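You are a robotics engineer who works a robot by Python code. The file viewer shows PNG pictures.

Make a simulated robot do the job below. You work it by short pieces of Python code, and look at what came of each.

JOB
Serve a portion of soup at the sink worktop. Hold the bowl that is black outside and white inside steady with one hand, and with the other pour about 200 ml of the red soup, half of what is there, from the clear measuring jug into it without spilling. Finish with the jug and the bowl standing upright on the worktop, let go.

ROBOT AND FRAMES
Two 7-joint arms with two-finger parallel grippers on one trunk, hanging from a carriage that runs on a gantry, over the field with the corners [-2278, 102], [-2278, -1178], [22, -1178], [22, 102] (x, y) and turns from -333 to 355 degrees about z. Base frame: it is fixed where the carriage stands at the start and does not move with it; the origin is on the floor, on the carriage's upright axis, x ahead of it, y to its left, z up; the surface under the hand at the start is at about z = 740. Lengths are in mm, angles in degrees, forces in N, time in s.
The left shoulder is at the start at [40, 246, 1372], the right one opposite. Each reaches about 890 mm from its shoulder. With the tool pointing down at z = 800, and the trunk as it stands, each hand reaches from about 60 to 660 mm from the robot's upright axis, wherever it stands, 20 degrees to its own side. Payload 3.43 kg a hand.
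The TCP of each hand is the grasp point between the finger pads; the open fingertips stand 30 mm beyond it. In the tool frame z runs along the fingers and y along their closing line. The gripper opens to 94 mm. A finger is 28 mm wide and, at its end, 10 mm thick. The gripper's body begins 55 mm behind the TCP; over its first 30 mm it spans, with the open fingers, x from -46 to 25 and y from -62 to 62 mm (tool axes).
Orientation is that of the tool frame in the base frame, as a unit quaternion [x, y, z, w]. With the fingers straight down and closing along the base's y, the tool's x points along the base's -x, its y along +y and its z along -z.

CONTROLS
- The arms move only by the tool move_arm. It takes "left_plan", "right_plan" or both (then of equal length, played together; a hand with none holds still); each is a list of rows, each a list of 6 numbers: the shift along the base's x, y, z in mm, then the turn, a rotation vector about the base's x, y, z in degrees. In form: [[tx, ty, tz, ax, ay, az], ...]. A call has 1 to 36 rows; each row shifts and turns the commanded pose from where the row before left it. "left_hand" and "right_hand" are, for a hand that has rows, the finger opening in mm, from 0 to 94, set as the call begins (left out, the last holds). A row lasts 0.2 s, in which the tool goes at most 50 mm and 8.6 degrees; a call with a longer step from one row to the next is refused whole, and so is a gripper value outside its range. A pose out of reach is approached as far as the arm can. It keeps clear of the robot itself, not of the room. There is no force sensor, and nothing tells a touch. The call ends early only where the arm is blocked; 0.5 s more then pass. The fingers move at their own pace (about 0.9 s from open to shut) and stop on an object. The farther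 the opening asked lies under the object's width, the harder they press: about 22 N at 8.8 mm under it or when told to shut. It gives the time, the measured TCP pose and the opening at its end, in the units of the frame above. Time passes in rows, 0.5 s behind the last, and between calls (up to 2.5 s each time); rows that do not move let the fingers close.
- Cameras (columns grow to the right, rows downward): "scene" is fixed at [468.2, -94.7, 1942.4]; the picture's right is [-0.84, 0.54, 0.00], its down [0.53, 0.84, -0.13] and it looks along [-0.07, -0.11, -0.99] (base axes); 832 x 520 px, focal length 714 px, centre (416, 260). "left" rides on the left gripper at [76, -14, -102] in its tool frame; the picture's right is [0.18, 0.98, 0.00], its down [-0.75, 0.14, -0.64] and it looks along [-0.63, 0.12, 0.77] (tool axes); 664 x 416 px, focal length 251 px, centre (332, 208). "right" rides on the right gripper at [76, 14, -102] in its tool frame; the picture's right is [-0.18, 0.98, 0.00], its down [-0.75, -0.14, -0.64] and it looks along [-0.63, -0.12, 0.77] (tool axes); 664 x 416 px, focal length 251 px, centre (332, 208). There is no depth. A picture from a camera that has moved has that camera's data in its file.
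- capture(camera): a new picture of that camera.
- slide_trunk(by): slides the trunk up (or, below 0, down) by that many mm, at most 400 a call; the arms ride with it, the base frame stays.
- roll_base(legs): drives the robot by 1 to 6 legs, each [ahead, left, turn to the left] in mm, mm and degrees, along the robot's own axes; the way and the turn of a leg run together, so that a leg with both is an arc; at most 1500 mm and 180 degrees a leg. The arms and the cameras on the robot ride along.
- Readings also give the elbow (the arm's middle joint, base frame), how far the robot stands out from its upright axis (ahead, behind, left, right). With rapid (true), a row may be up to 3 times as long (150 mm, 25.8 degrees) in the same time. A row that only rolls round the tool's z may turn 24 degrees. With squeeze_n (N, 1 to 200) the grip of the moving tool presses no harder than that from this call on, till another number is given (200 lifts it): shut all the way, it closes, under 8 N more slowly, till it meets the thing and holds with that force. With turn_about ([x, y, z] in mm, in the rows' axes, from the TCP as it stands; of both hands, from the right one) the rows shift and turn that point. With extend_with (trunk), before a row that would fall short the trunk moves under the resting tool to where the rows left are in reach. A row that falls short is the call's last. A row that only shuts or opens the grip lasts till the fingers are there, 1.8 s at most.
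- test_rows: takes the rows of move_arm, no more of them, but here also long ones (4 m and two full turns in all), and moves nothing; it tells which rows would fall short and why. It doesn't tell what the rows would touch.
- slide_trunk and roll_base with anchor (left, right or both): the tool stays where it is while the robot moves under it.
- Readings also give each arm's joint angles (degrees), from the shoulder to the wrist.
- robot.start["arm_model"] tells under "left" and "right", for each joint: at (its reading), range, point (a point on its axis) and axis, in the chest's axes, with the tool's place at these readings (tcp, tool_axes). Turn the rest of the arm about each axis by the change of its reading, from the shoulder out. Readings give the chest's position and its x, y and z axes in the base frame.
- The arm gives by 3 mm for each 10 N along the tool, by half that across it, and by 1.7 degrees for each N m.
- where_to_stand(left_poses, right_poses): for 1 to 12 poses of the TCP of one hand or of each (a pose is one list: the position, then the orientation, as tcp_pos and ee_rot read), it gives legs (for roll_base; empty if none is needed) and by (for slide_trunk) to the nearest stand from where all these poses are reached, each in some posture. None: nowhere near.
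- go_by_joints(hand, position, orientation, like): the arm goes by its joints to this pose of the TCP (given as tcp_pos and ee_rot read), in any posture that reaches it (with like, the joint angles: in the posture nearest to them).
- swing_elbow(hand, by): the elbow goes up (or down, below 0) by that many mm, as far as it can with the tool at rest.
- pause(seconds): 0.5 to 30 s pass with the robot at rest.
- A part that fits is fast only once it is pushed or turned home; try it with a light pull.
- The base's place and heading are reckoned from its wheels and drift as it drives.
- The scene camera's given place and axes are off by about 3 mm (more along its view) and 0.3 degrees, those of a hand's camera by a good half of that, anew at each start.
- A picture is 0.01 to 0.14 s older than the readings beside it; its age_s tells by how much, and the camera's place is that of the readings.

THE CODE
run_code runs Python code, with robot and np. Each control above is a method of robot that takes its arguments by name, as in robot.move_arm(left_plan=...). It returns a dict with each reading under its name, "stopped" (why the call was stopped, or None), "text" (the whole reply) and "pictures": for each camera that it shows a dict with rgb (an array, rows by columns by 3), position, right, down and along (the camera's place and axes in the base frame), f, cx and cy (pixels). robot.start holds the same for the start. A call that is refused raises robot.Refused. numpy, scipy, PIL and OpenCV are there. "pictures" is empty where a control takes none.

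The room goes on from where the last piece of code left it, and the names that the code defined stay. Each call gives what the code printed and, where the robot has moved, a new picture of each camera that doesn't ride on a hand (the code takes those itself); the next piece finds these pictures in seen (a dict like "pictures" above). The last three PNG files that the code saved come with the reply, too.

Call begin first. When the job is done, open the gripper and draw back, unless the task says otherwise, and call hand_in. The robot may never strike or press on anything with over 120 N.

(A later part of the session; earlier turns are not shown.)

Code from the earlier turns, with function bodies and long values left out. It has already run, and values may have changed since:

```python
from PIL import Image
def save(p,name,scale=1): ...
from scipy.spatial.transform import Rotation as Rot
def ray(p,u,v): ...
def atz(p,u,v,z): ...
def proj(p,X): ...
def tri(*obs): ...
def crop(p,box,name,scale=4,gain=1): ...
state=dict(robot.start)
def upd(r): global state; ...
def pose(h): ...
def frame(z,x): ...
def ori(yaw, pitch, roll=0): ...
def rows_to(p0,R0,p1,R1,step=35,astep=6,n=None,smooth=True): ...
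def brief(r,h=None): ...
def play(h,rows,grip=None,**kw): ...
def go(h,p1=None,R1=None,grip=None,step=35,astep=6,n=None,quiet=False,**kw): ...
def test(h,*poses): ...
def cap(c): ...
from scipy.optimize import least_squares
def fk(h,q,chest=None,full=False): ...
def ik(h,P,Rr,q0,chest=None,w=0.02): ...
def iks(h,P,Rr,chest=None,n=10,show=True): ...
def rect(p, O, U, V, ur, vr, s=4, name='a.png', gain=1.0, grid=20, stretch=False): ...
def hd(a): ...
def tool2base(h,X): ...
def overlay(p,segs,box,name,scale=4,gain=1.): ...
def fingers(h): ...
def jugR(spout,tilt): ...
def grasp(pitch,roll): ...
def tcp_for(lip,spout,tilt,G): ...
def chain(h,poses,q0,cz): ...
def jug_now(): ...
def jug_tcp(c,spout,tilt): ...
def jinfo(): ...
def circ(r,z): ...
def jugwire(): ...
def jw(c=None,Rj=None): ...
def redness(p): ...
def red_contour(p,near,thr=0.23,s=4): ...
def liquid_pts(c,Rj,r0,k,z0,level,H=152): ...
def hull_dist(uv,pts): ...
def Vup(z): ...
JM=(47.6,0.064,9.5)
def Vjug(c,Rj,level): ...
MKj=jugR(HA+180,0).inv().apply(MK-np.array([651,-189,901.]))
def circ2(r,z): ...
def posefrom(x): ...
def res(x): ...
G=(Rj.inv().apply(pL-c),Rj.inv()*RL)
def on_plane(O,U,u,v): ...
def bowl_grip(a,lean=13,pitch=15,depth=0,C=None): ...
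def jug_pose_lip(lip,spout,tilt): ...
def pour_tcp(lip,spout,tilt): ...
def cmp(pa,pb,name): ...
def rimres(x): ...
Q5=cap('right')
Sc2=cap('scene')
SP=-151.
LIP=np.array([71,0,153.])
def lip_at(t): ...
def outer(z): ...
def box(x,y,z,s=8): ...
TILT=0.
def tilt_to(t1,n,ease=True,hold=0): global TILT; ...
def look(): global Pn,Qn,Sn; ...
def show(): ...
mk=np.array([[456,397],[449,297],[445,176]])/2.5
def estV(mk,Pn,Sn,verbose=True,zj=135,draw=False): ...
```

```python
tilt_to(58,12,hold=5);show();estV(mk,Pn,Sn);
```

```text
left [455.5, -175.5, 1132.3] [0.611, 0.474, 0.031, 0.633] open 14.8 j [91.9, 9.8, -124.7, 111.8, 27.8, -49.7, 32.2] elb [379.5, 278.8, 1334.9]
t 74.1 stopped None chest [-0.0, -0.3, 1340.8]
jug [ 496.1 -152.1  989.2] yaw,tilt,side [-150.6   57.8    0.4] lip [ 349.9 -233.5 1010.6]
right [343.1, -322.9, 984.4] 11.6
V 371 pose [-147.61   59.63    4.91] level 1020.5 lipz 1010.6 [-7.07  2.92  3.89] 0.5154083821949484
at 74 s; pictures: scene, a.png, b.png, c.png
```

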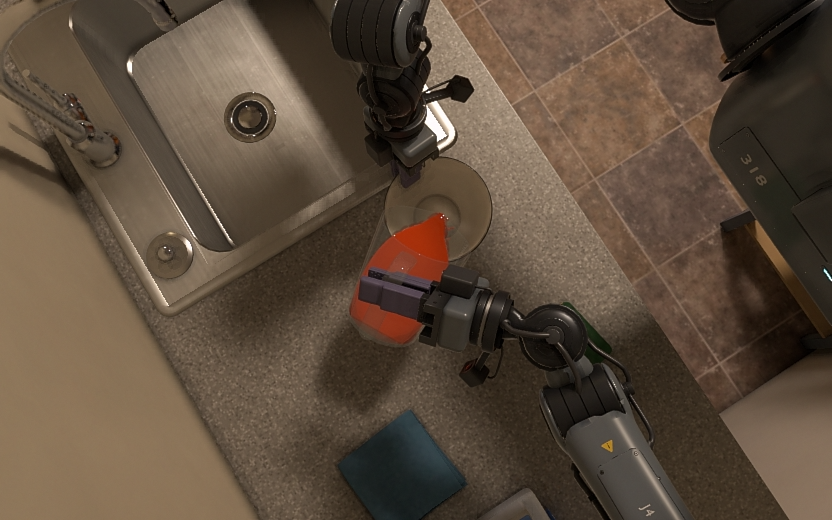

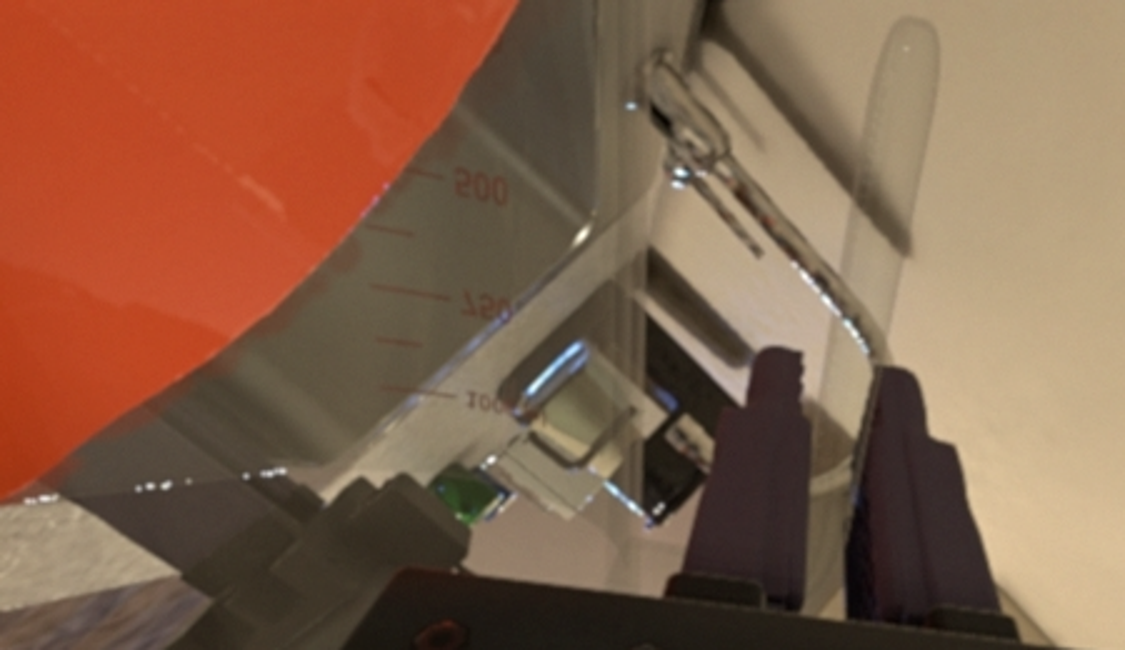

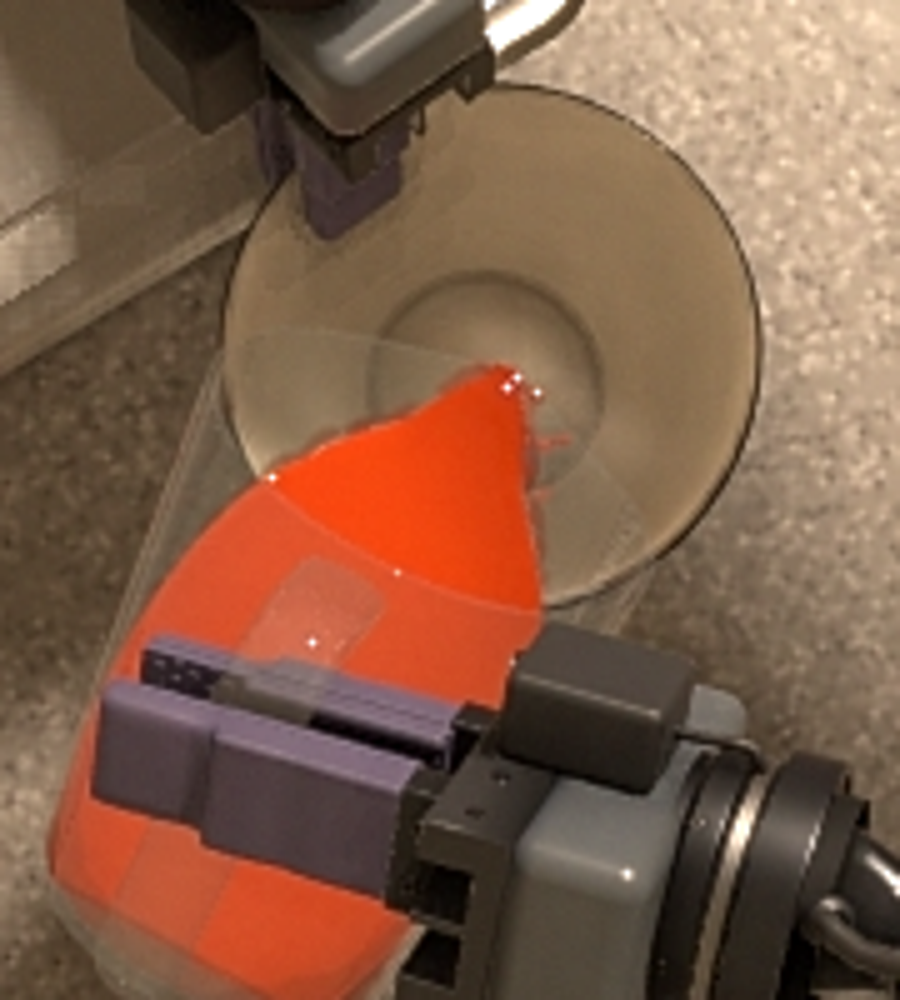

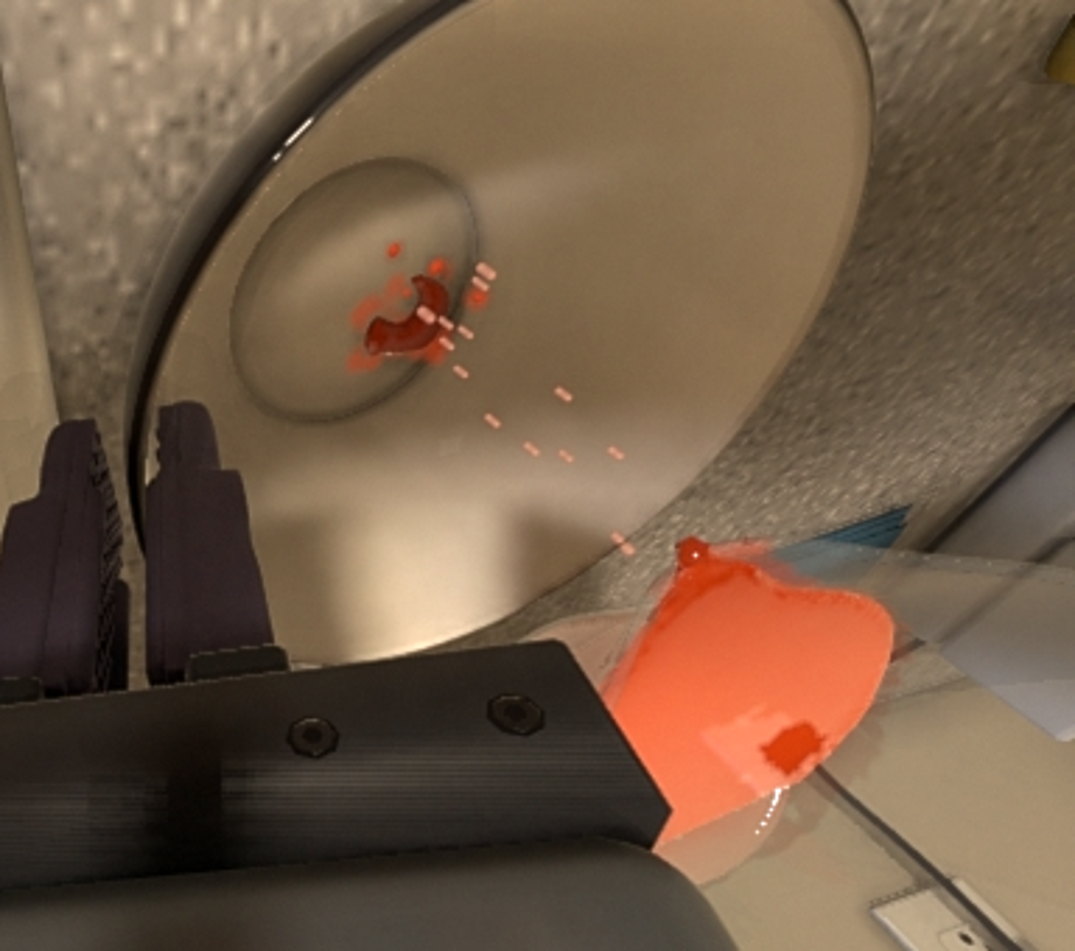

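```python
def estV2(Pn,Sn,mk,dt=-1.75):
    c0,Rj0=jug_now()
    g=c0+Rj0.apply(G[0]); D=Rot.from_rotvec(Rj0.apply([0,1,0])*dt,degrees=True)
    c1,Rj1=g+D.apply(c0-g),D*Rj0
    # small shift so that the scale marks fit in the left picture
    s=least_squares(lambda x:np.r_[(proj(Pn,c1+x+Rj1.apply(MKj))-mk).ravel()*3,x/2],np.zeros(3))
    c1=c1+s.x
    cc=red_contour(Pn,c0+Rj0.apply([35,10,50]),thr=.27)
    # cast each outline point on the far inner wall, take its height
    zs=[]
    for u,v in cc:
        o,d=ray(Pn,u,v);o=Rj1.inv().apply(o-c1);d=Rj1.inv().apply(d)
        a0=JM[0]+JM[1]*(o[2]-JM[2]);a1=JM[1]*d[2]
        A=d[0]**2+d[1]**2-a1*a1;B=2*(o[0]*d[0]+o[1]*d[1]-a0*a1);C=o[0]**2+o[1]**2-a0*a0
        if B*B-4*A*C<0: continue
        X=o+d*(-B+np.sqrt(B*B-4*A*C))/(2*A)
        if 15<X[2]<110: zs.append((X[2],(c1+Rj1.apply(X))[2]))
    zs=np.array(zs);lv=np.median(zs[:,1])
    print('V',round(Vjug(c1,Rj1,lv)),'level',lv.round(1),'+-',zs[:,1].std().round(1),'slope',np.polyfit(zs[:,0],zs[:,1],1)[0].round(3),'lipz',(c1+Rj1.apply(LIP))[2].round(1))
    return Vjug(c1,Rj1,lv)
mk=np.array([[456,398],[449,298],[445,177]])/2.5
estV2(Pn,Sn,mk)
tilt_to(63,12,hold=3);show();estV2(Pn,Sn,mk);
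```

```text
V 378 level 1019.7 +- 0.5 slope -0.02 lipz 1015.7
left [446.5, -179.3, 1139.9] [0.624, 0.448, 0.067, 0.637] open 14.7 j [93.2, 7.7, -125.7, 112.7, 30.1, -53.2, 27.0] elb [379.7, 266.2, 1341.3]
t 79.7 stopped None chest [-0.0, -0.3, 1340.8]
jug [ 498.3 -149.2 1001.7] yaw,tilt,side [-150.7   63.1    0.1] lip [ 351.1 -231.4 1007.6]
right [343.2, -322.9, 984.4] 11.6
V 319 level 1020.3 +- 0.3 slope 0.007 lipz 1011.5
at 80 s; pictures: scene, a.png, b.png, c.png
```

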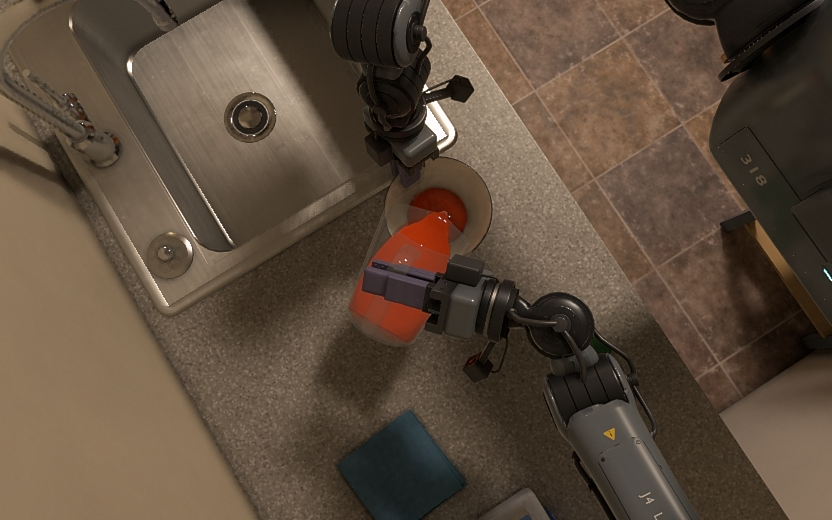

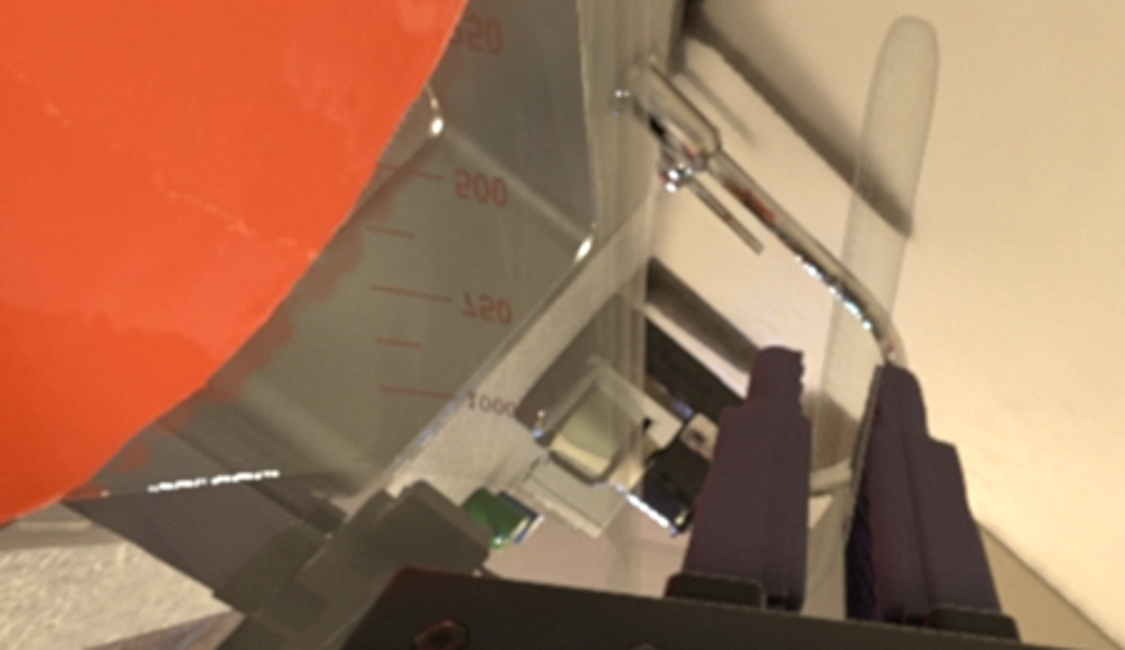

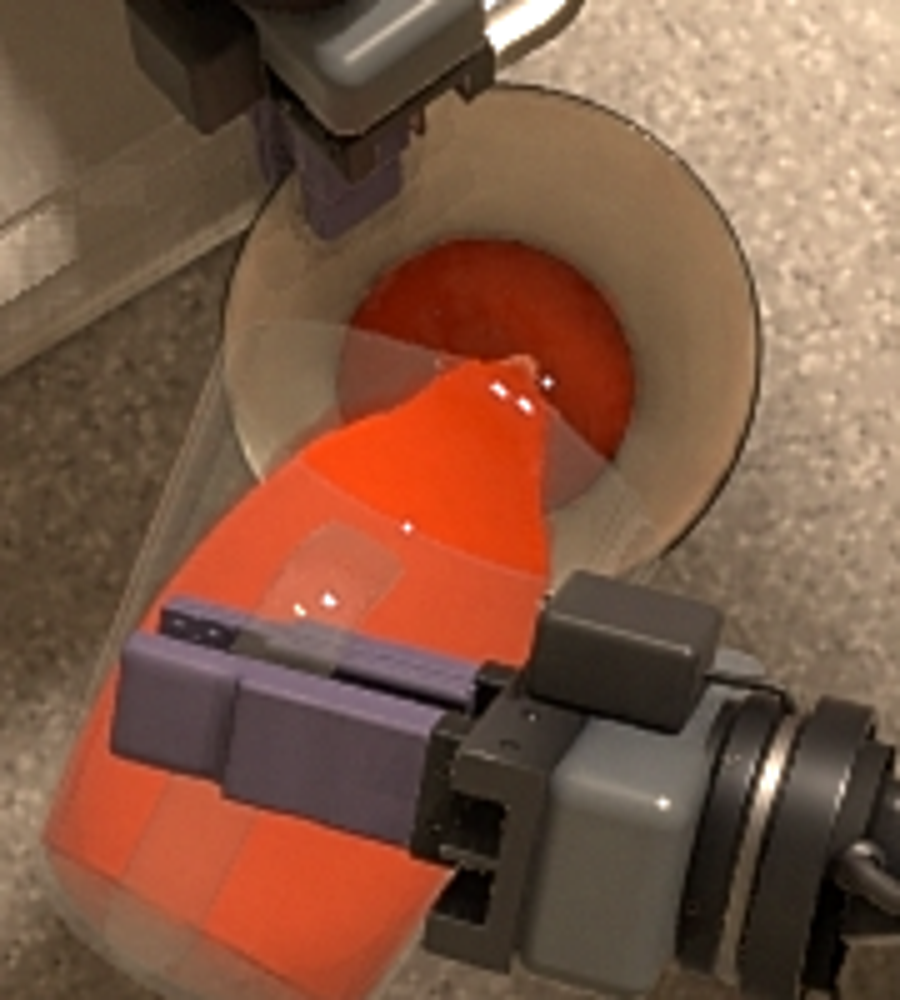

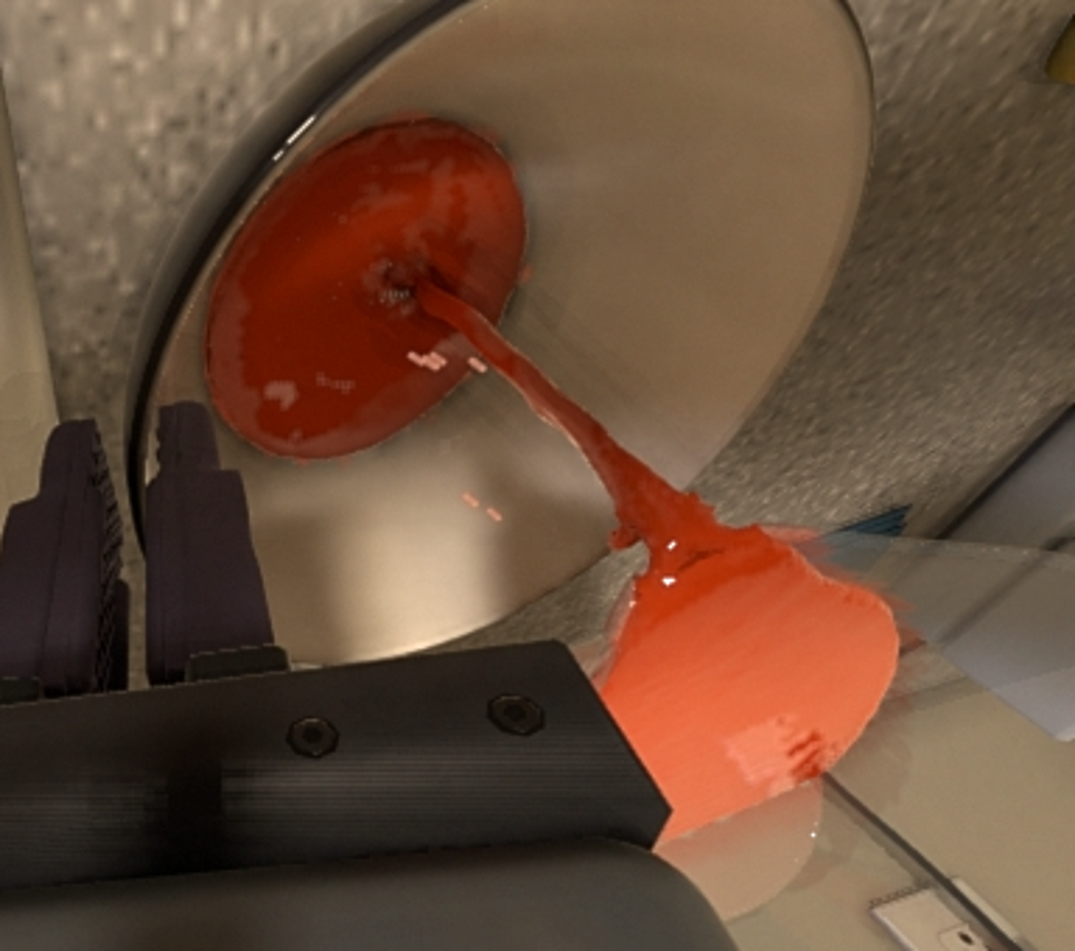

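```python
def tilt_q(t1,n,ease=True,hold=0):
    global TILT
    u=np.arange(n+1)/n
    if ease: u=u*u*(3-2*u)
    ts=TILT+(t1-TILT)*u; ps=[pour_tcp(lip_at(t),SP,t) for t in ts]
    r=play('left',[rows_to(*ps[i],*ps[i+1],n=1)[0] for i in range(n)]+[[0]*6]*hold);TILT=t1;return r
mk=np.array([[455,398],[448,299],[444,178]])/2.5
try:
    r=tilt_q(66,8)
    for i in range(10):
        Pn=cap('left'); print(state['time_s'],end=' '); V=estV2(Pn,None,mk)
        if V<207: break
        upd(robot.pause(seconds=0.5))
    Qp=cap('right')
finally:
    r=tilt_q(50,12,hold=5)
brief(r);show();estV2(Pn,Sn,mk);crop(Qp,(280,0,664,340),'a.png',2.5,1.3)
```

```text
84.2 V 272 level 1015.9 +- 0.2 slope -0.004 lipz 1006.0
85.0 V 258 level 1014.9 +- 0.1 slope 0.004 lipz 1006.2
85.8 V 250 level 1014.2 +- 0.2 slope -0.007 lipz 1006.2
86.6 V 241 level 1013.4 +- 0.1 slope 0.001 lipz 1006.2
87.4 V 240 level 1013.3 +- 0.1 slope 0.004 lipz 1006.2
88.2 V 239 level 1013.3 +- 0.1 slope 0.003 lipz 1006.2
88.9 V 237 level 1013.1 +- 0.1 slope 0.0 lipz 1006.2
89.6 V 235 level 1012.9 +- 0.1 slope -0.001 lipz 1006.2
90.4 V 233 level 1012.7 +- 0.2 slope -0.007 lipz 1006.2
91.1 V 229 level 1012.4 +- 0.2 slope -0.009 lipz 1006.2
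left [472.9, -165.7, 1127.3] [0.593, 0.511, -0.019, 0.622] open 14.4 j [89.7, 13.6, -121.8, 109.9, 22.4, -43.6, 40.0] elb [375.7, 303.2, 1326.6]
right [343.2, -322.9, 984.5] [-0.058, 0.989, 0.126, 0.058] open 11.7 j [26.4, 78.2, -41.5, 126.1, -69.9, -9.6, 121.7] elb [97.1, -575.3, 1275.8]
t 95.3 stopped None chest [0.1, 0.4, 1345.2]
V 255 level 1006.1 +- 0.2 slope 0.009 lipz 1027.5
at 95 s; pictures: scene, b.png, c.png, a.png
```

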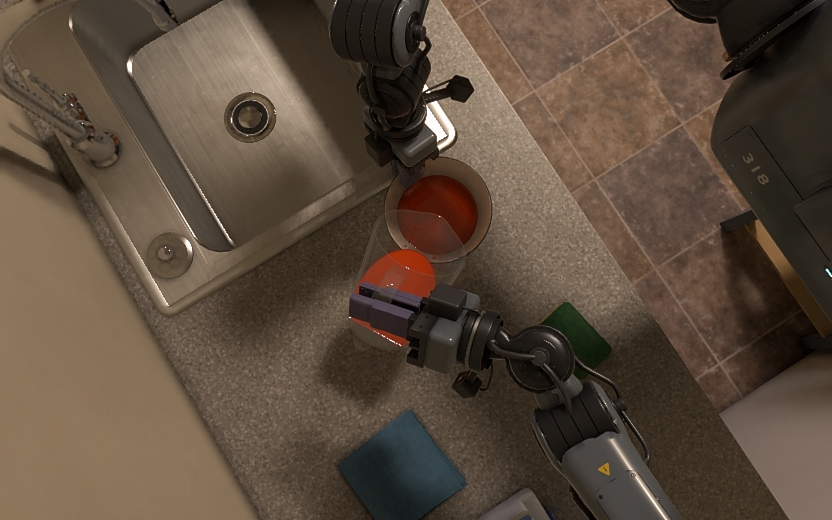

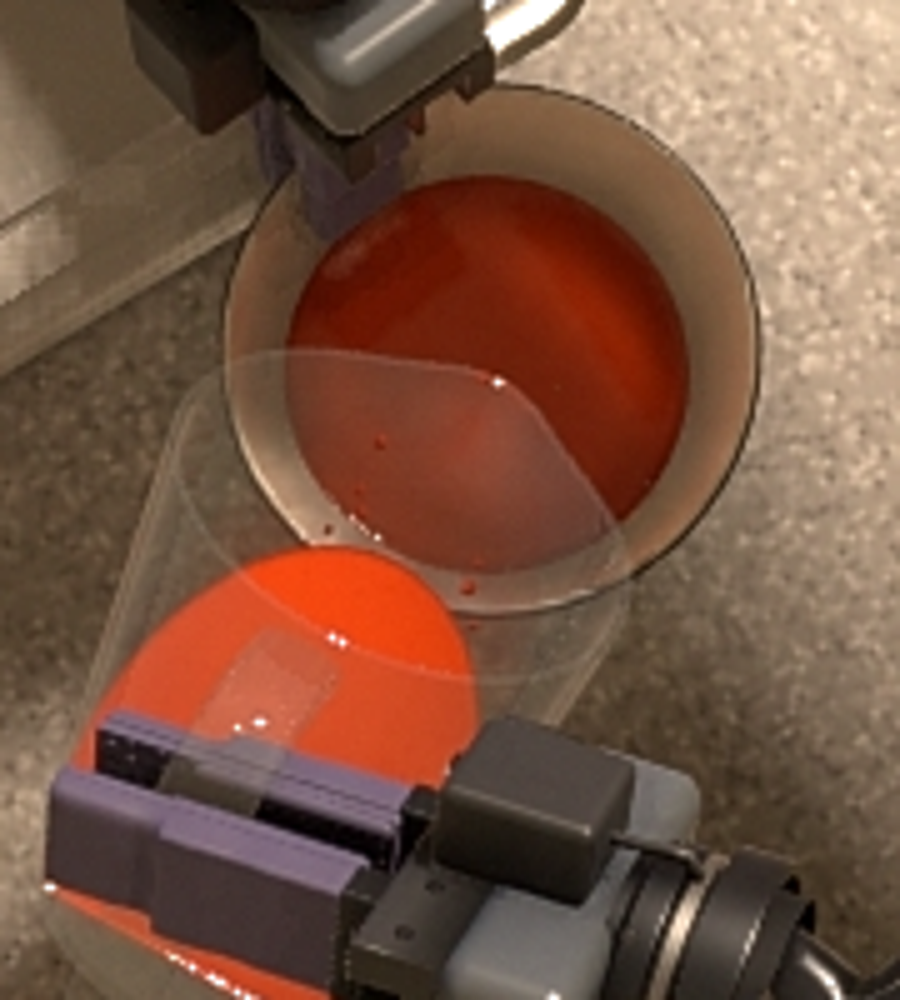

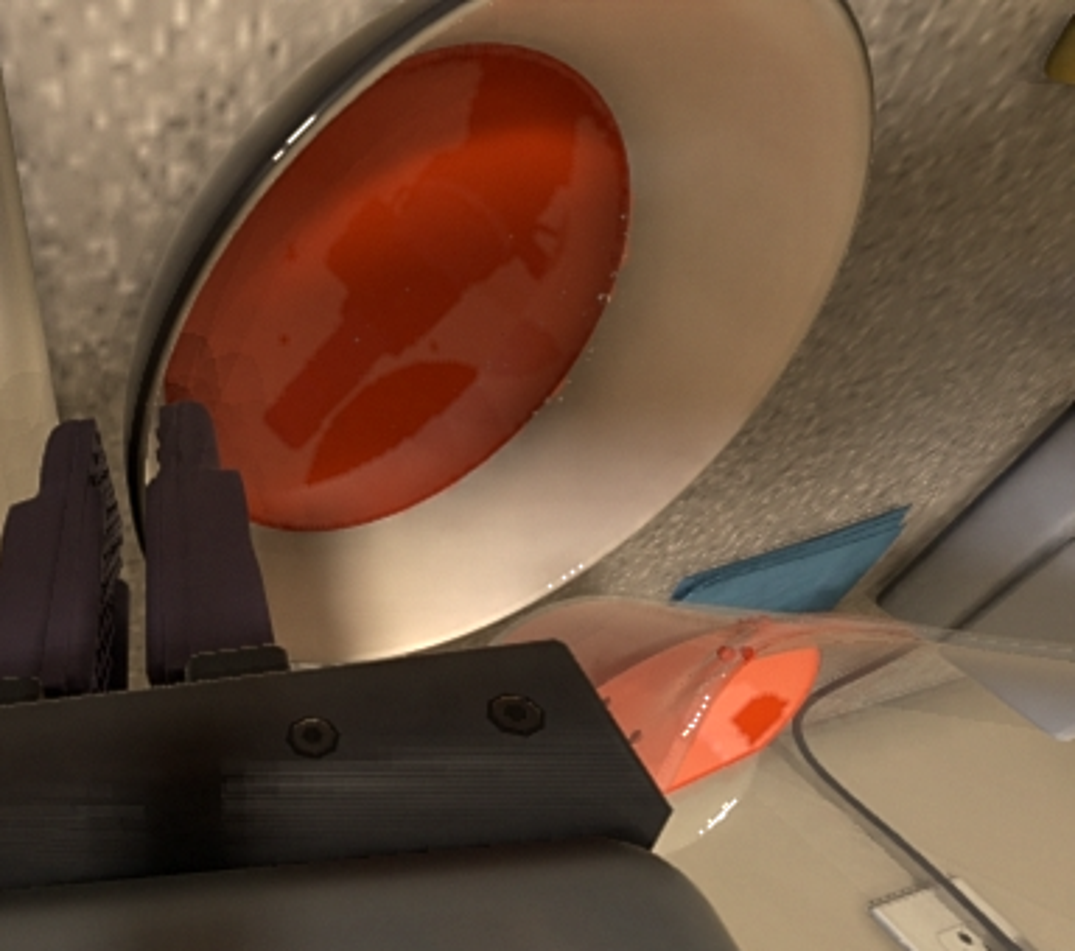

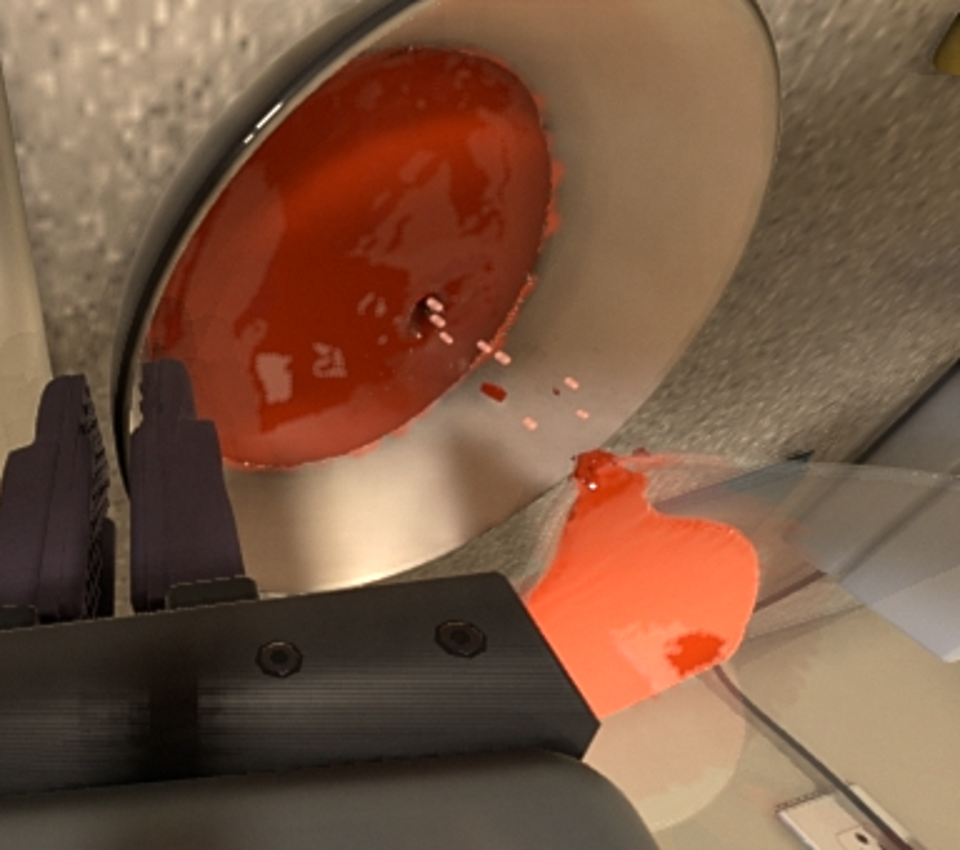

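```python
upd(robot.pause(seconds=2));look()
estV(mk,Pn,Sn,zj=110,draw=True);estV2(Pn,Sn,mk)
# bowl: soup surface circle from the right camera and the scene camera
def bowl_level(Qn,Sn):
    cq=red_contour(Qn,[336,-247,935],thr=.3); cs=red_contour(Sn,[320,-265,935],thr=.3)
    cq=cq[(cq[:,0]>375)&((cq[:,1]>40)|(cq[:,0]>440))&((cq[:,0]>430)|(cq[:,1]>150))]
    cs=cs[cs[:,1]<208]
    def res(x):
        C=circ2(x[0],0)+[x[2],x[3],x[1]]
        return np.r_[hull_dist(proj(Qn,C+[1,-4,1]),cq),hull_dist(proj(Sn,C),cs)*2]
    s=least_squares(res,[56,938,335.8,-245.5],loss='soft_l1',f_scale=.5);print('bowl r,z,x,y',s.x,np.median(np.abs(s.fun)));return s.x
bl=bowl_level(Qn,Sn)
overlay(Qn,[circ2(bl[0],0)+[bl[2]+1,bl[3]-4,bl[1]+1]],(280,0,664,340),'c.png',2.5,1.3)
```

```text
V 255 pose [-150.15   48.64   -0.14] level 1006.3 lipz 1027.4 [-3.22 -0.23  1.06] 0.3132474330533128
V 256 level 1006.2 +- 0.2 slope 0.011 lipz 1027.5
bowl r,z,x,y [  54.93  944.36  336.24 -247.54] 0.2989407037274532
at 97 s; pictures: scene, a.png, b.png, c.png
```

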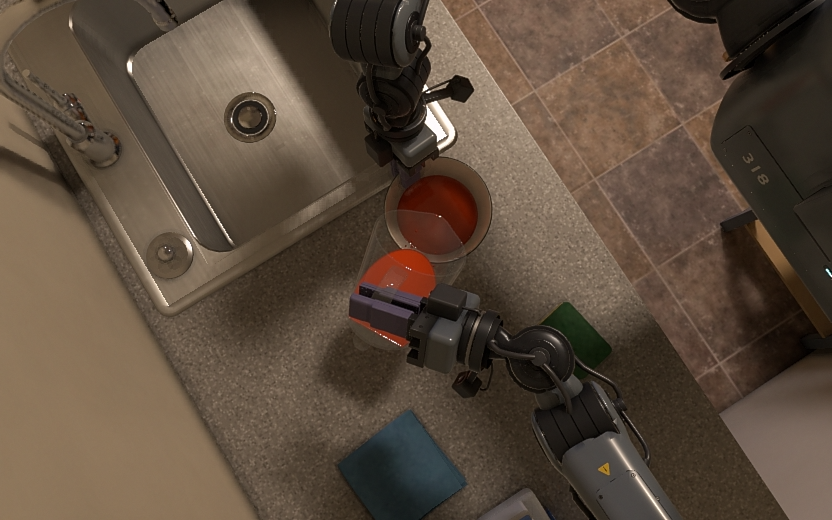

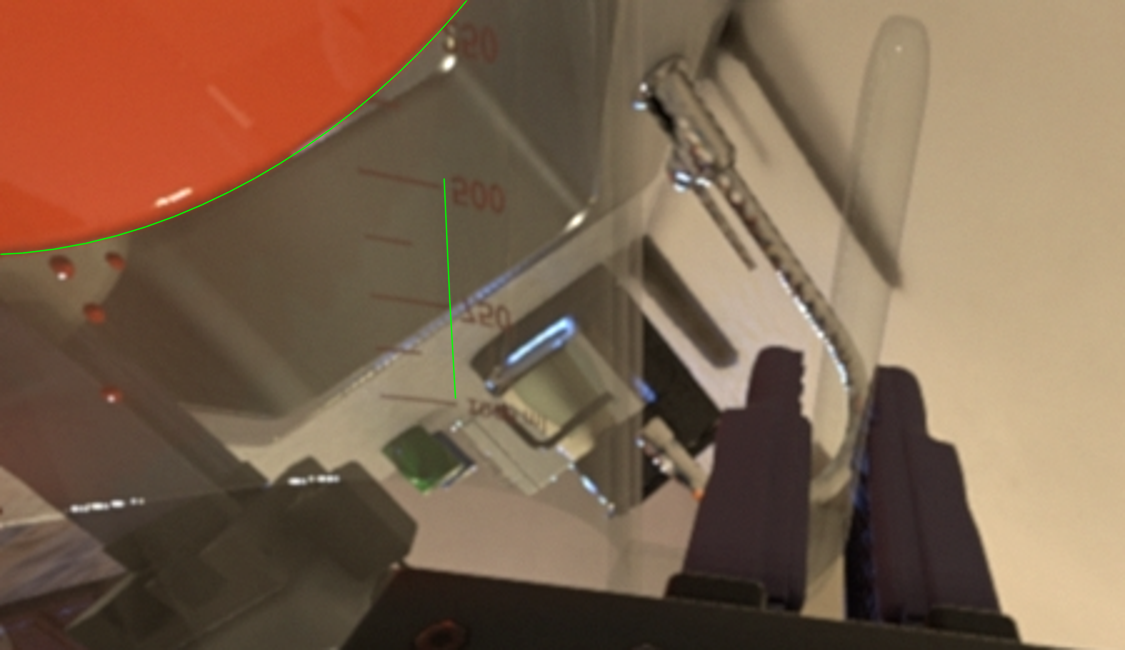

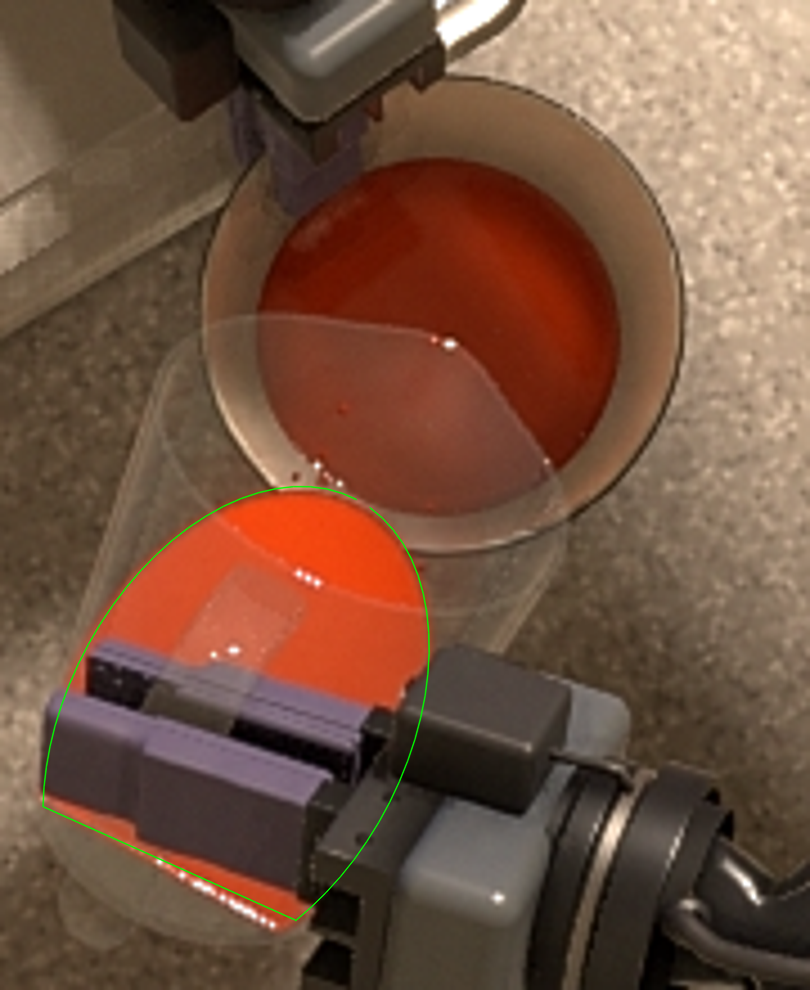

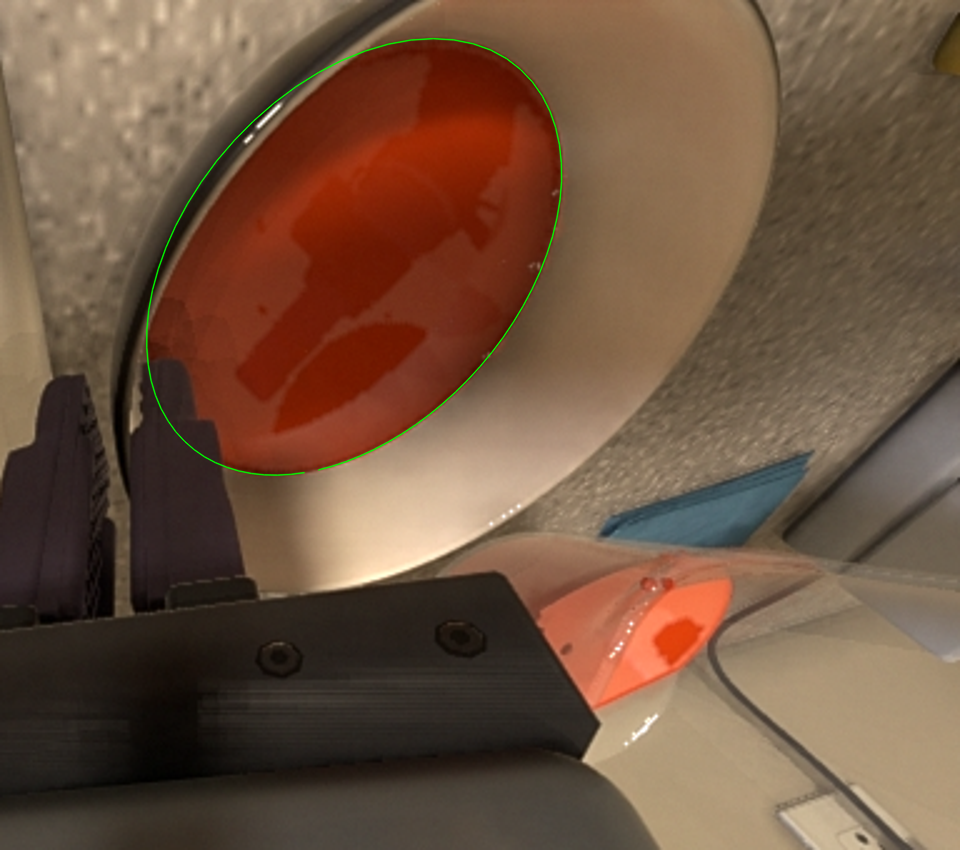

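```python
mk=np.array([[456,403],[447,305],[440,187]])/2.5
estV(mk,Pn,Sn,zj=110,draw=True);estV2(Pn,Sn,mk,dt=-2.7)
crop(Pn,(120,0,240,180),'c.png',6,1.5)
# the bowl's inner ring from the empty-bowl pictures
ring=np.array([(487,350),(510,270),(570,205),(660,171),(725,195),(752,260),(735,335),(670,415),(580,456),(510,425)])/3+[200,0]
rs=np.array([(322,585),(365,485),(462,445),(560,482),(603,585),(560,685),(462,724),(362,683)])/6+[360,120]
s=least_squares(lambda x:np.r_[hull_dist(proj(Q5,circ2(x[0],0)+[x[2]+1,x[3]-4,x[1]+1]),ring),hull_dist(proj(Sc2,circ2(x[0],0)+[x[2],x[3],x[1]]),rs)*2],[33,920,336,-246]);print(s.x)
```

```text
V 254 pose [-150.18   47.47   -0.03] level 1006.1 lipz 1029.7 [-2.84 -0.15  0.52] 0.2871656754885308
V 248 level 1005.3 +- 0.3 slope 0.013 lipz 1029.2
[  33.74  918.84  337.45 -246.9 ]
at 97 s; pictures: a.png, b.png, c.png
```

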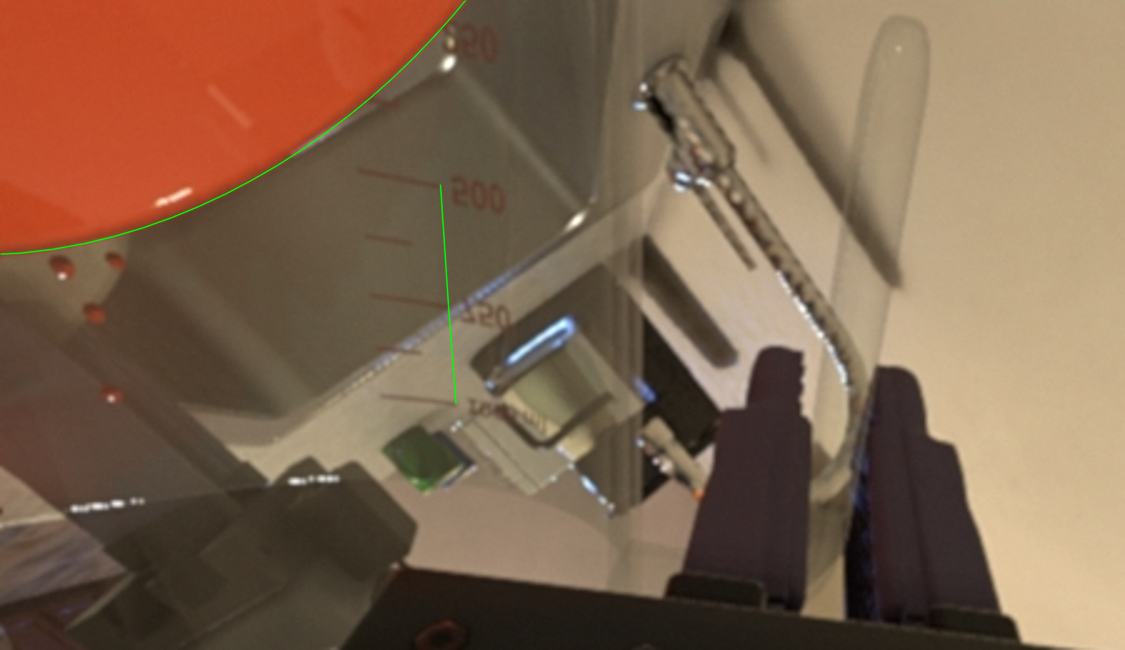

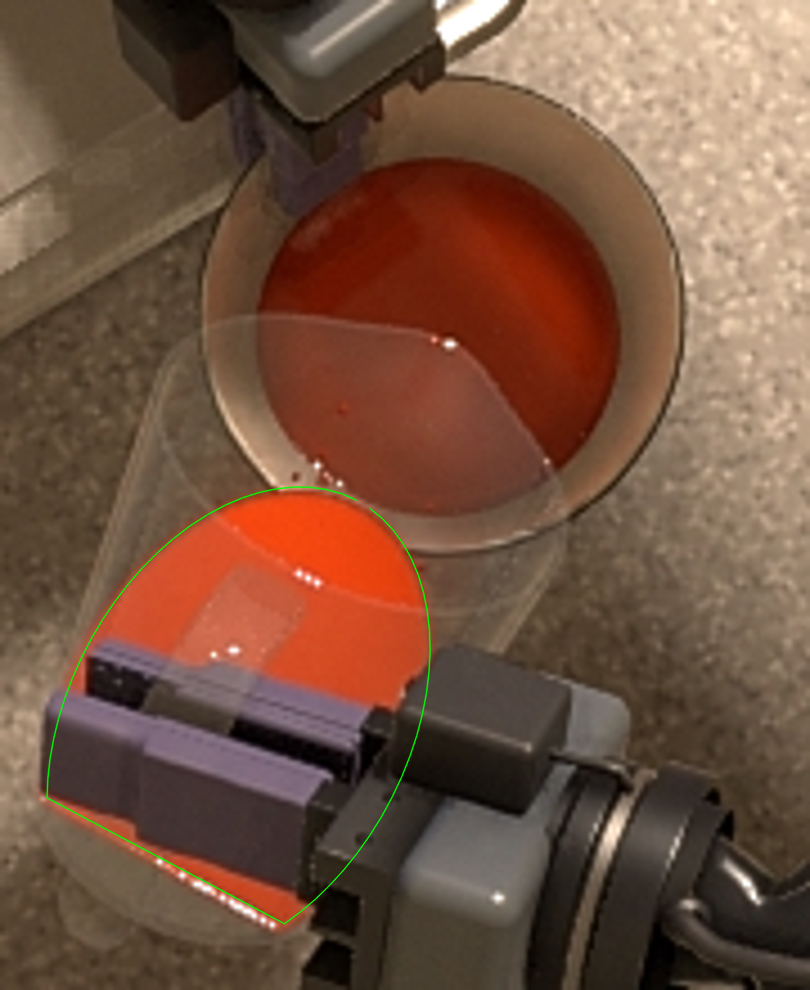

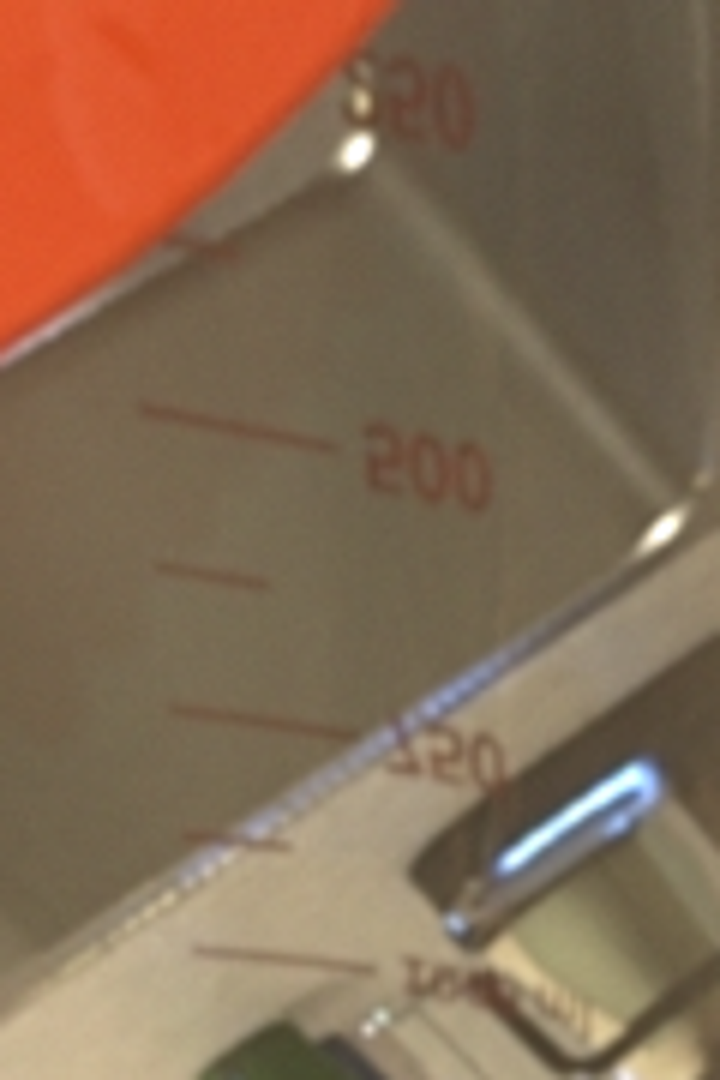

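```python
mk0=np.array([[455,398],[448,299],[444,178]])/2.5
Pprev=Pn
try:
    r=tilt_q(68.7,22)
    for i in range(9):
        Pp=cap('left'); print(state['time_s'],end=' '); V=estV2(Pp,None,mk0)
        if V<184: break
        upd(robot.pause(seconds=0.5))
    Qp=cap('right')
finally:
    r=tilt_q(50,14,hold=10)
brief(r);look()
estV(mk,Pn,Sn,zj=100,draw=True);estV2(Pn,Sn,mk,dt=-2.7);bl=bowl_level(Qn,Sn)
Image.fromarray(np.hstack([Qp['rgb'][:340,280:],Qn['rgb'][:340,280:]])).resize((1536,680),Image.BICUBIC).save('c.png')
```

```text
101.9 V 233 level 1017.6 +- 0.6 slope -0.02 lipz 1006.1
102.7 V 215 level 1016.3 +- 0.3 slope -0.012 lipz 1006.4
103.5 V 200 level 1015.1 +- 0.2 slope -0.007 lipz 1006.6
104.2 V 197 level 1014.9 +- 0.1 slope -0.002 lipz 1006.6
105.0 V 198 level 1014.9 +- 0.1 slope -0.001 lipz 1006.6
105.8 V 196 level 1014.8 +- 0.2 slope -0.005 lipz 1006.6
106.6 V 195 level 1014.6 +- 0.1 slope -0.005 lipz 1006.6
107.3 V 192 level 1014.4 +- 0.2 slope -0.008 lipz 1006.6
108.1 V 189 level 1014.1 +- 0.2 slope -0.009 lipz 1006.6
left [473.1, -165.5, 1128.7] [0.592, 0.511, -0.021, 0.623] open 14.3 j [89.3, 13.6, -122.1, 109.9, 23.3, -43.3, 39.4] elb [373.6, 297.4, 1326.6]
right [345.0, -323.0, 986.1] [-0.059, 0.988, 0.126, 0.061] open 11.6 j [25.2, 77.9, -40.4, 125.9, -69.9, -9.9, 121.4] elb [101.0, -572.5, 1275.0]
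t 113.7 stopped None chest [-0.1, -0.3, 1346.2]
V 208 pose [-149.87   47.36    0.18] level 1002.1 lipz 1030.7 [-4.3  -2.93 -0.2 ] 0.2605588968101671
V 209 level 1002.2 +- 0.2 slope 0.012 lipz 1030.7
bowl r,z,x,y [  56.91  948.72  336.14 -247.7 ] 0.2549415921577065
at 114 s; pictures: scene, a.png, b.png, c.png
```

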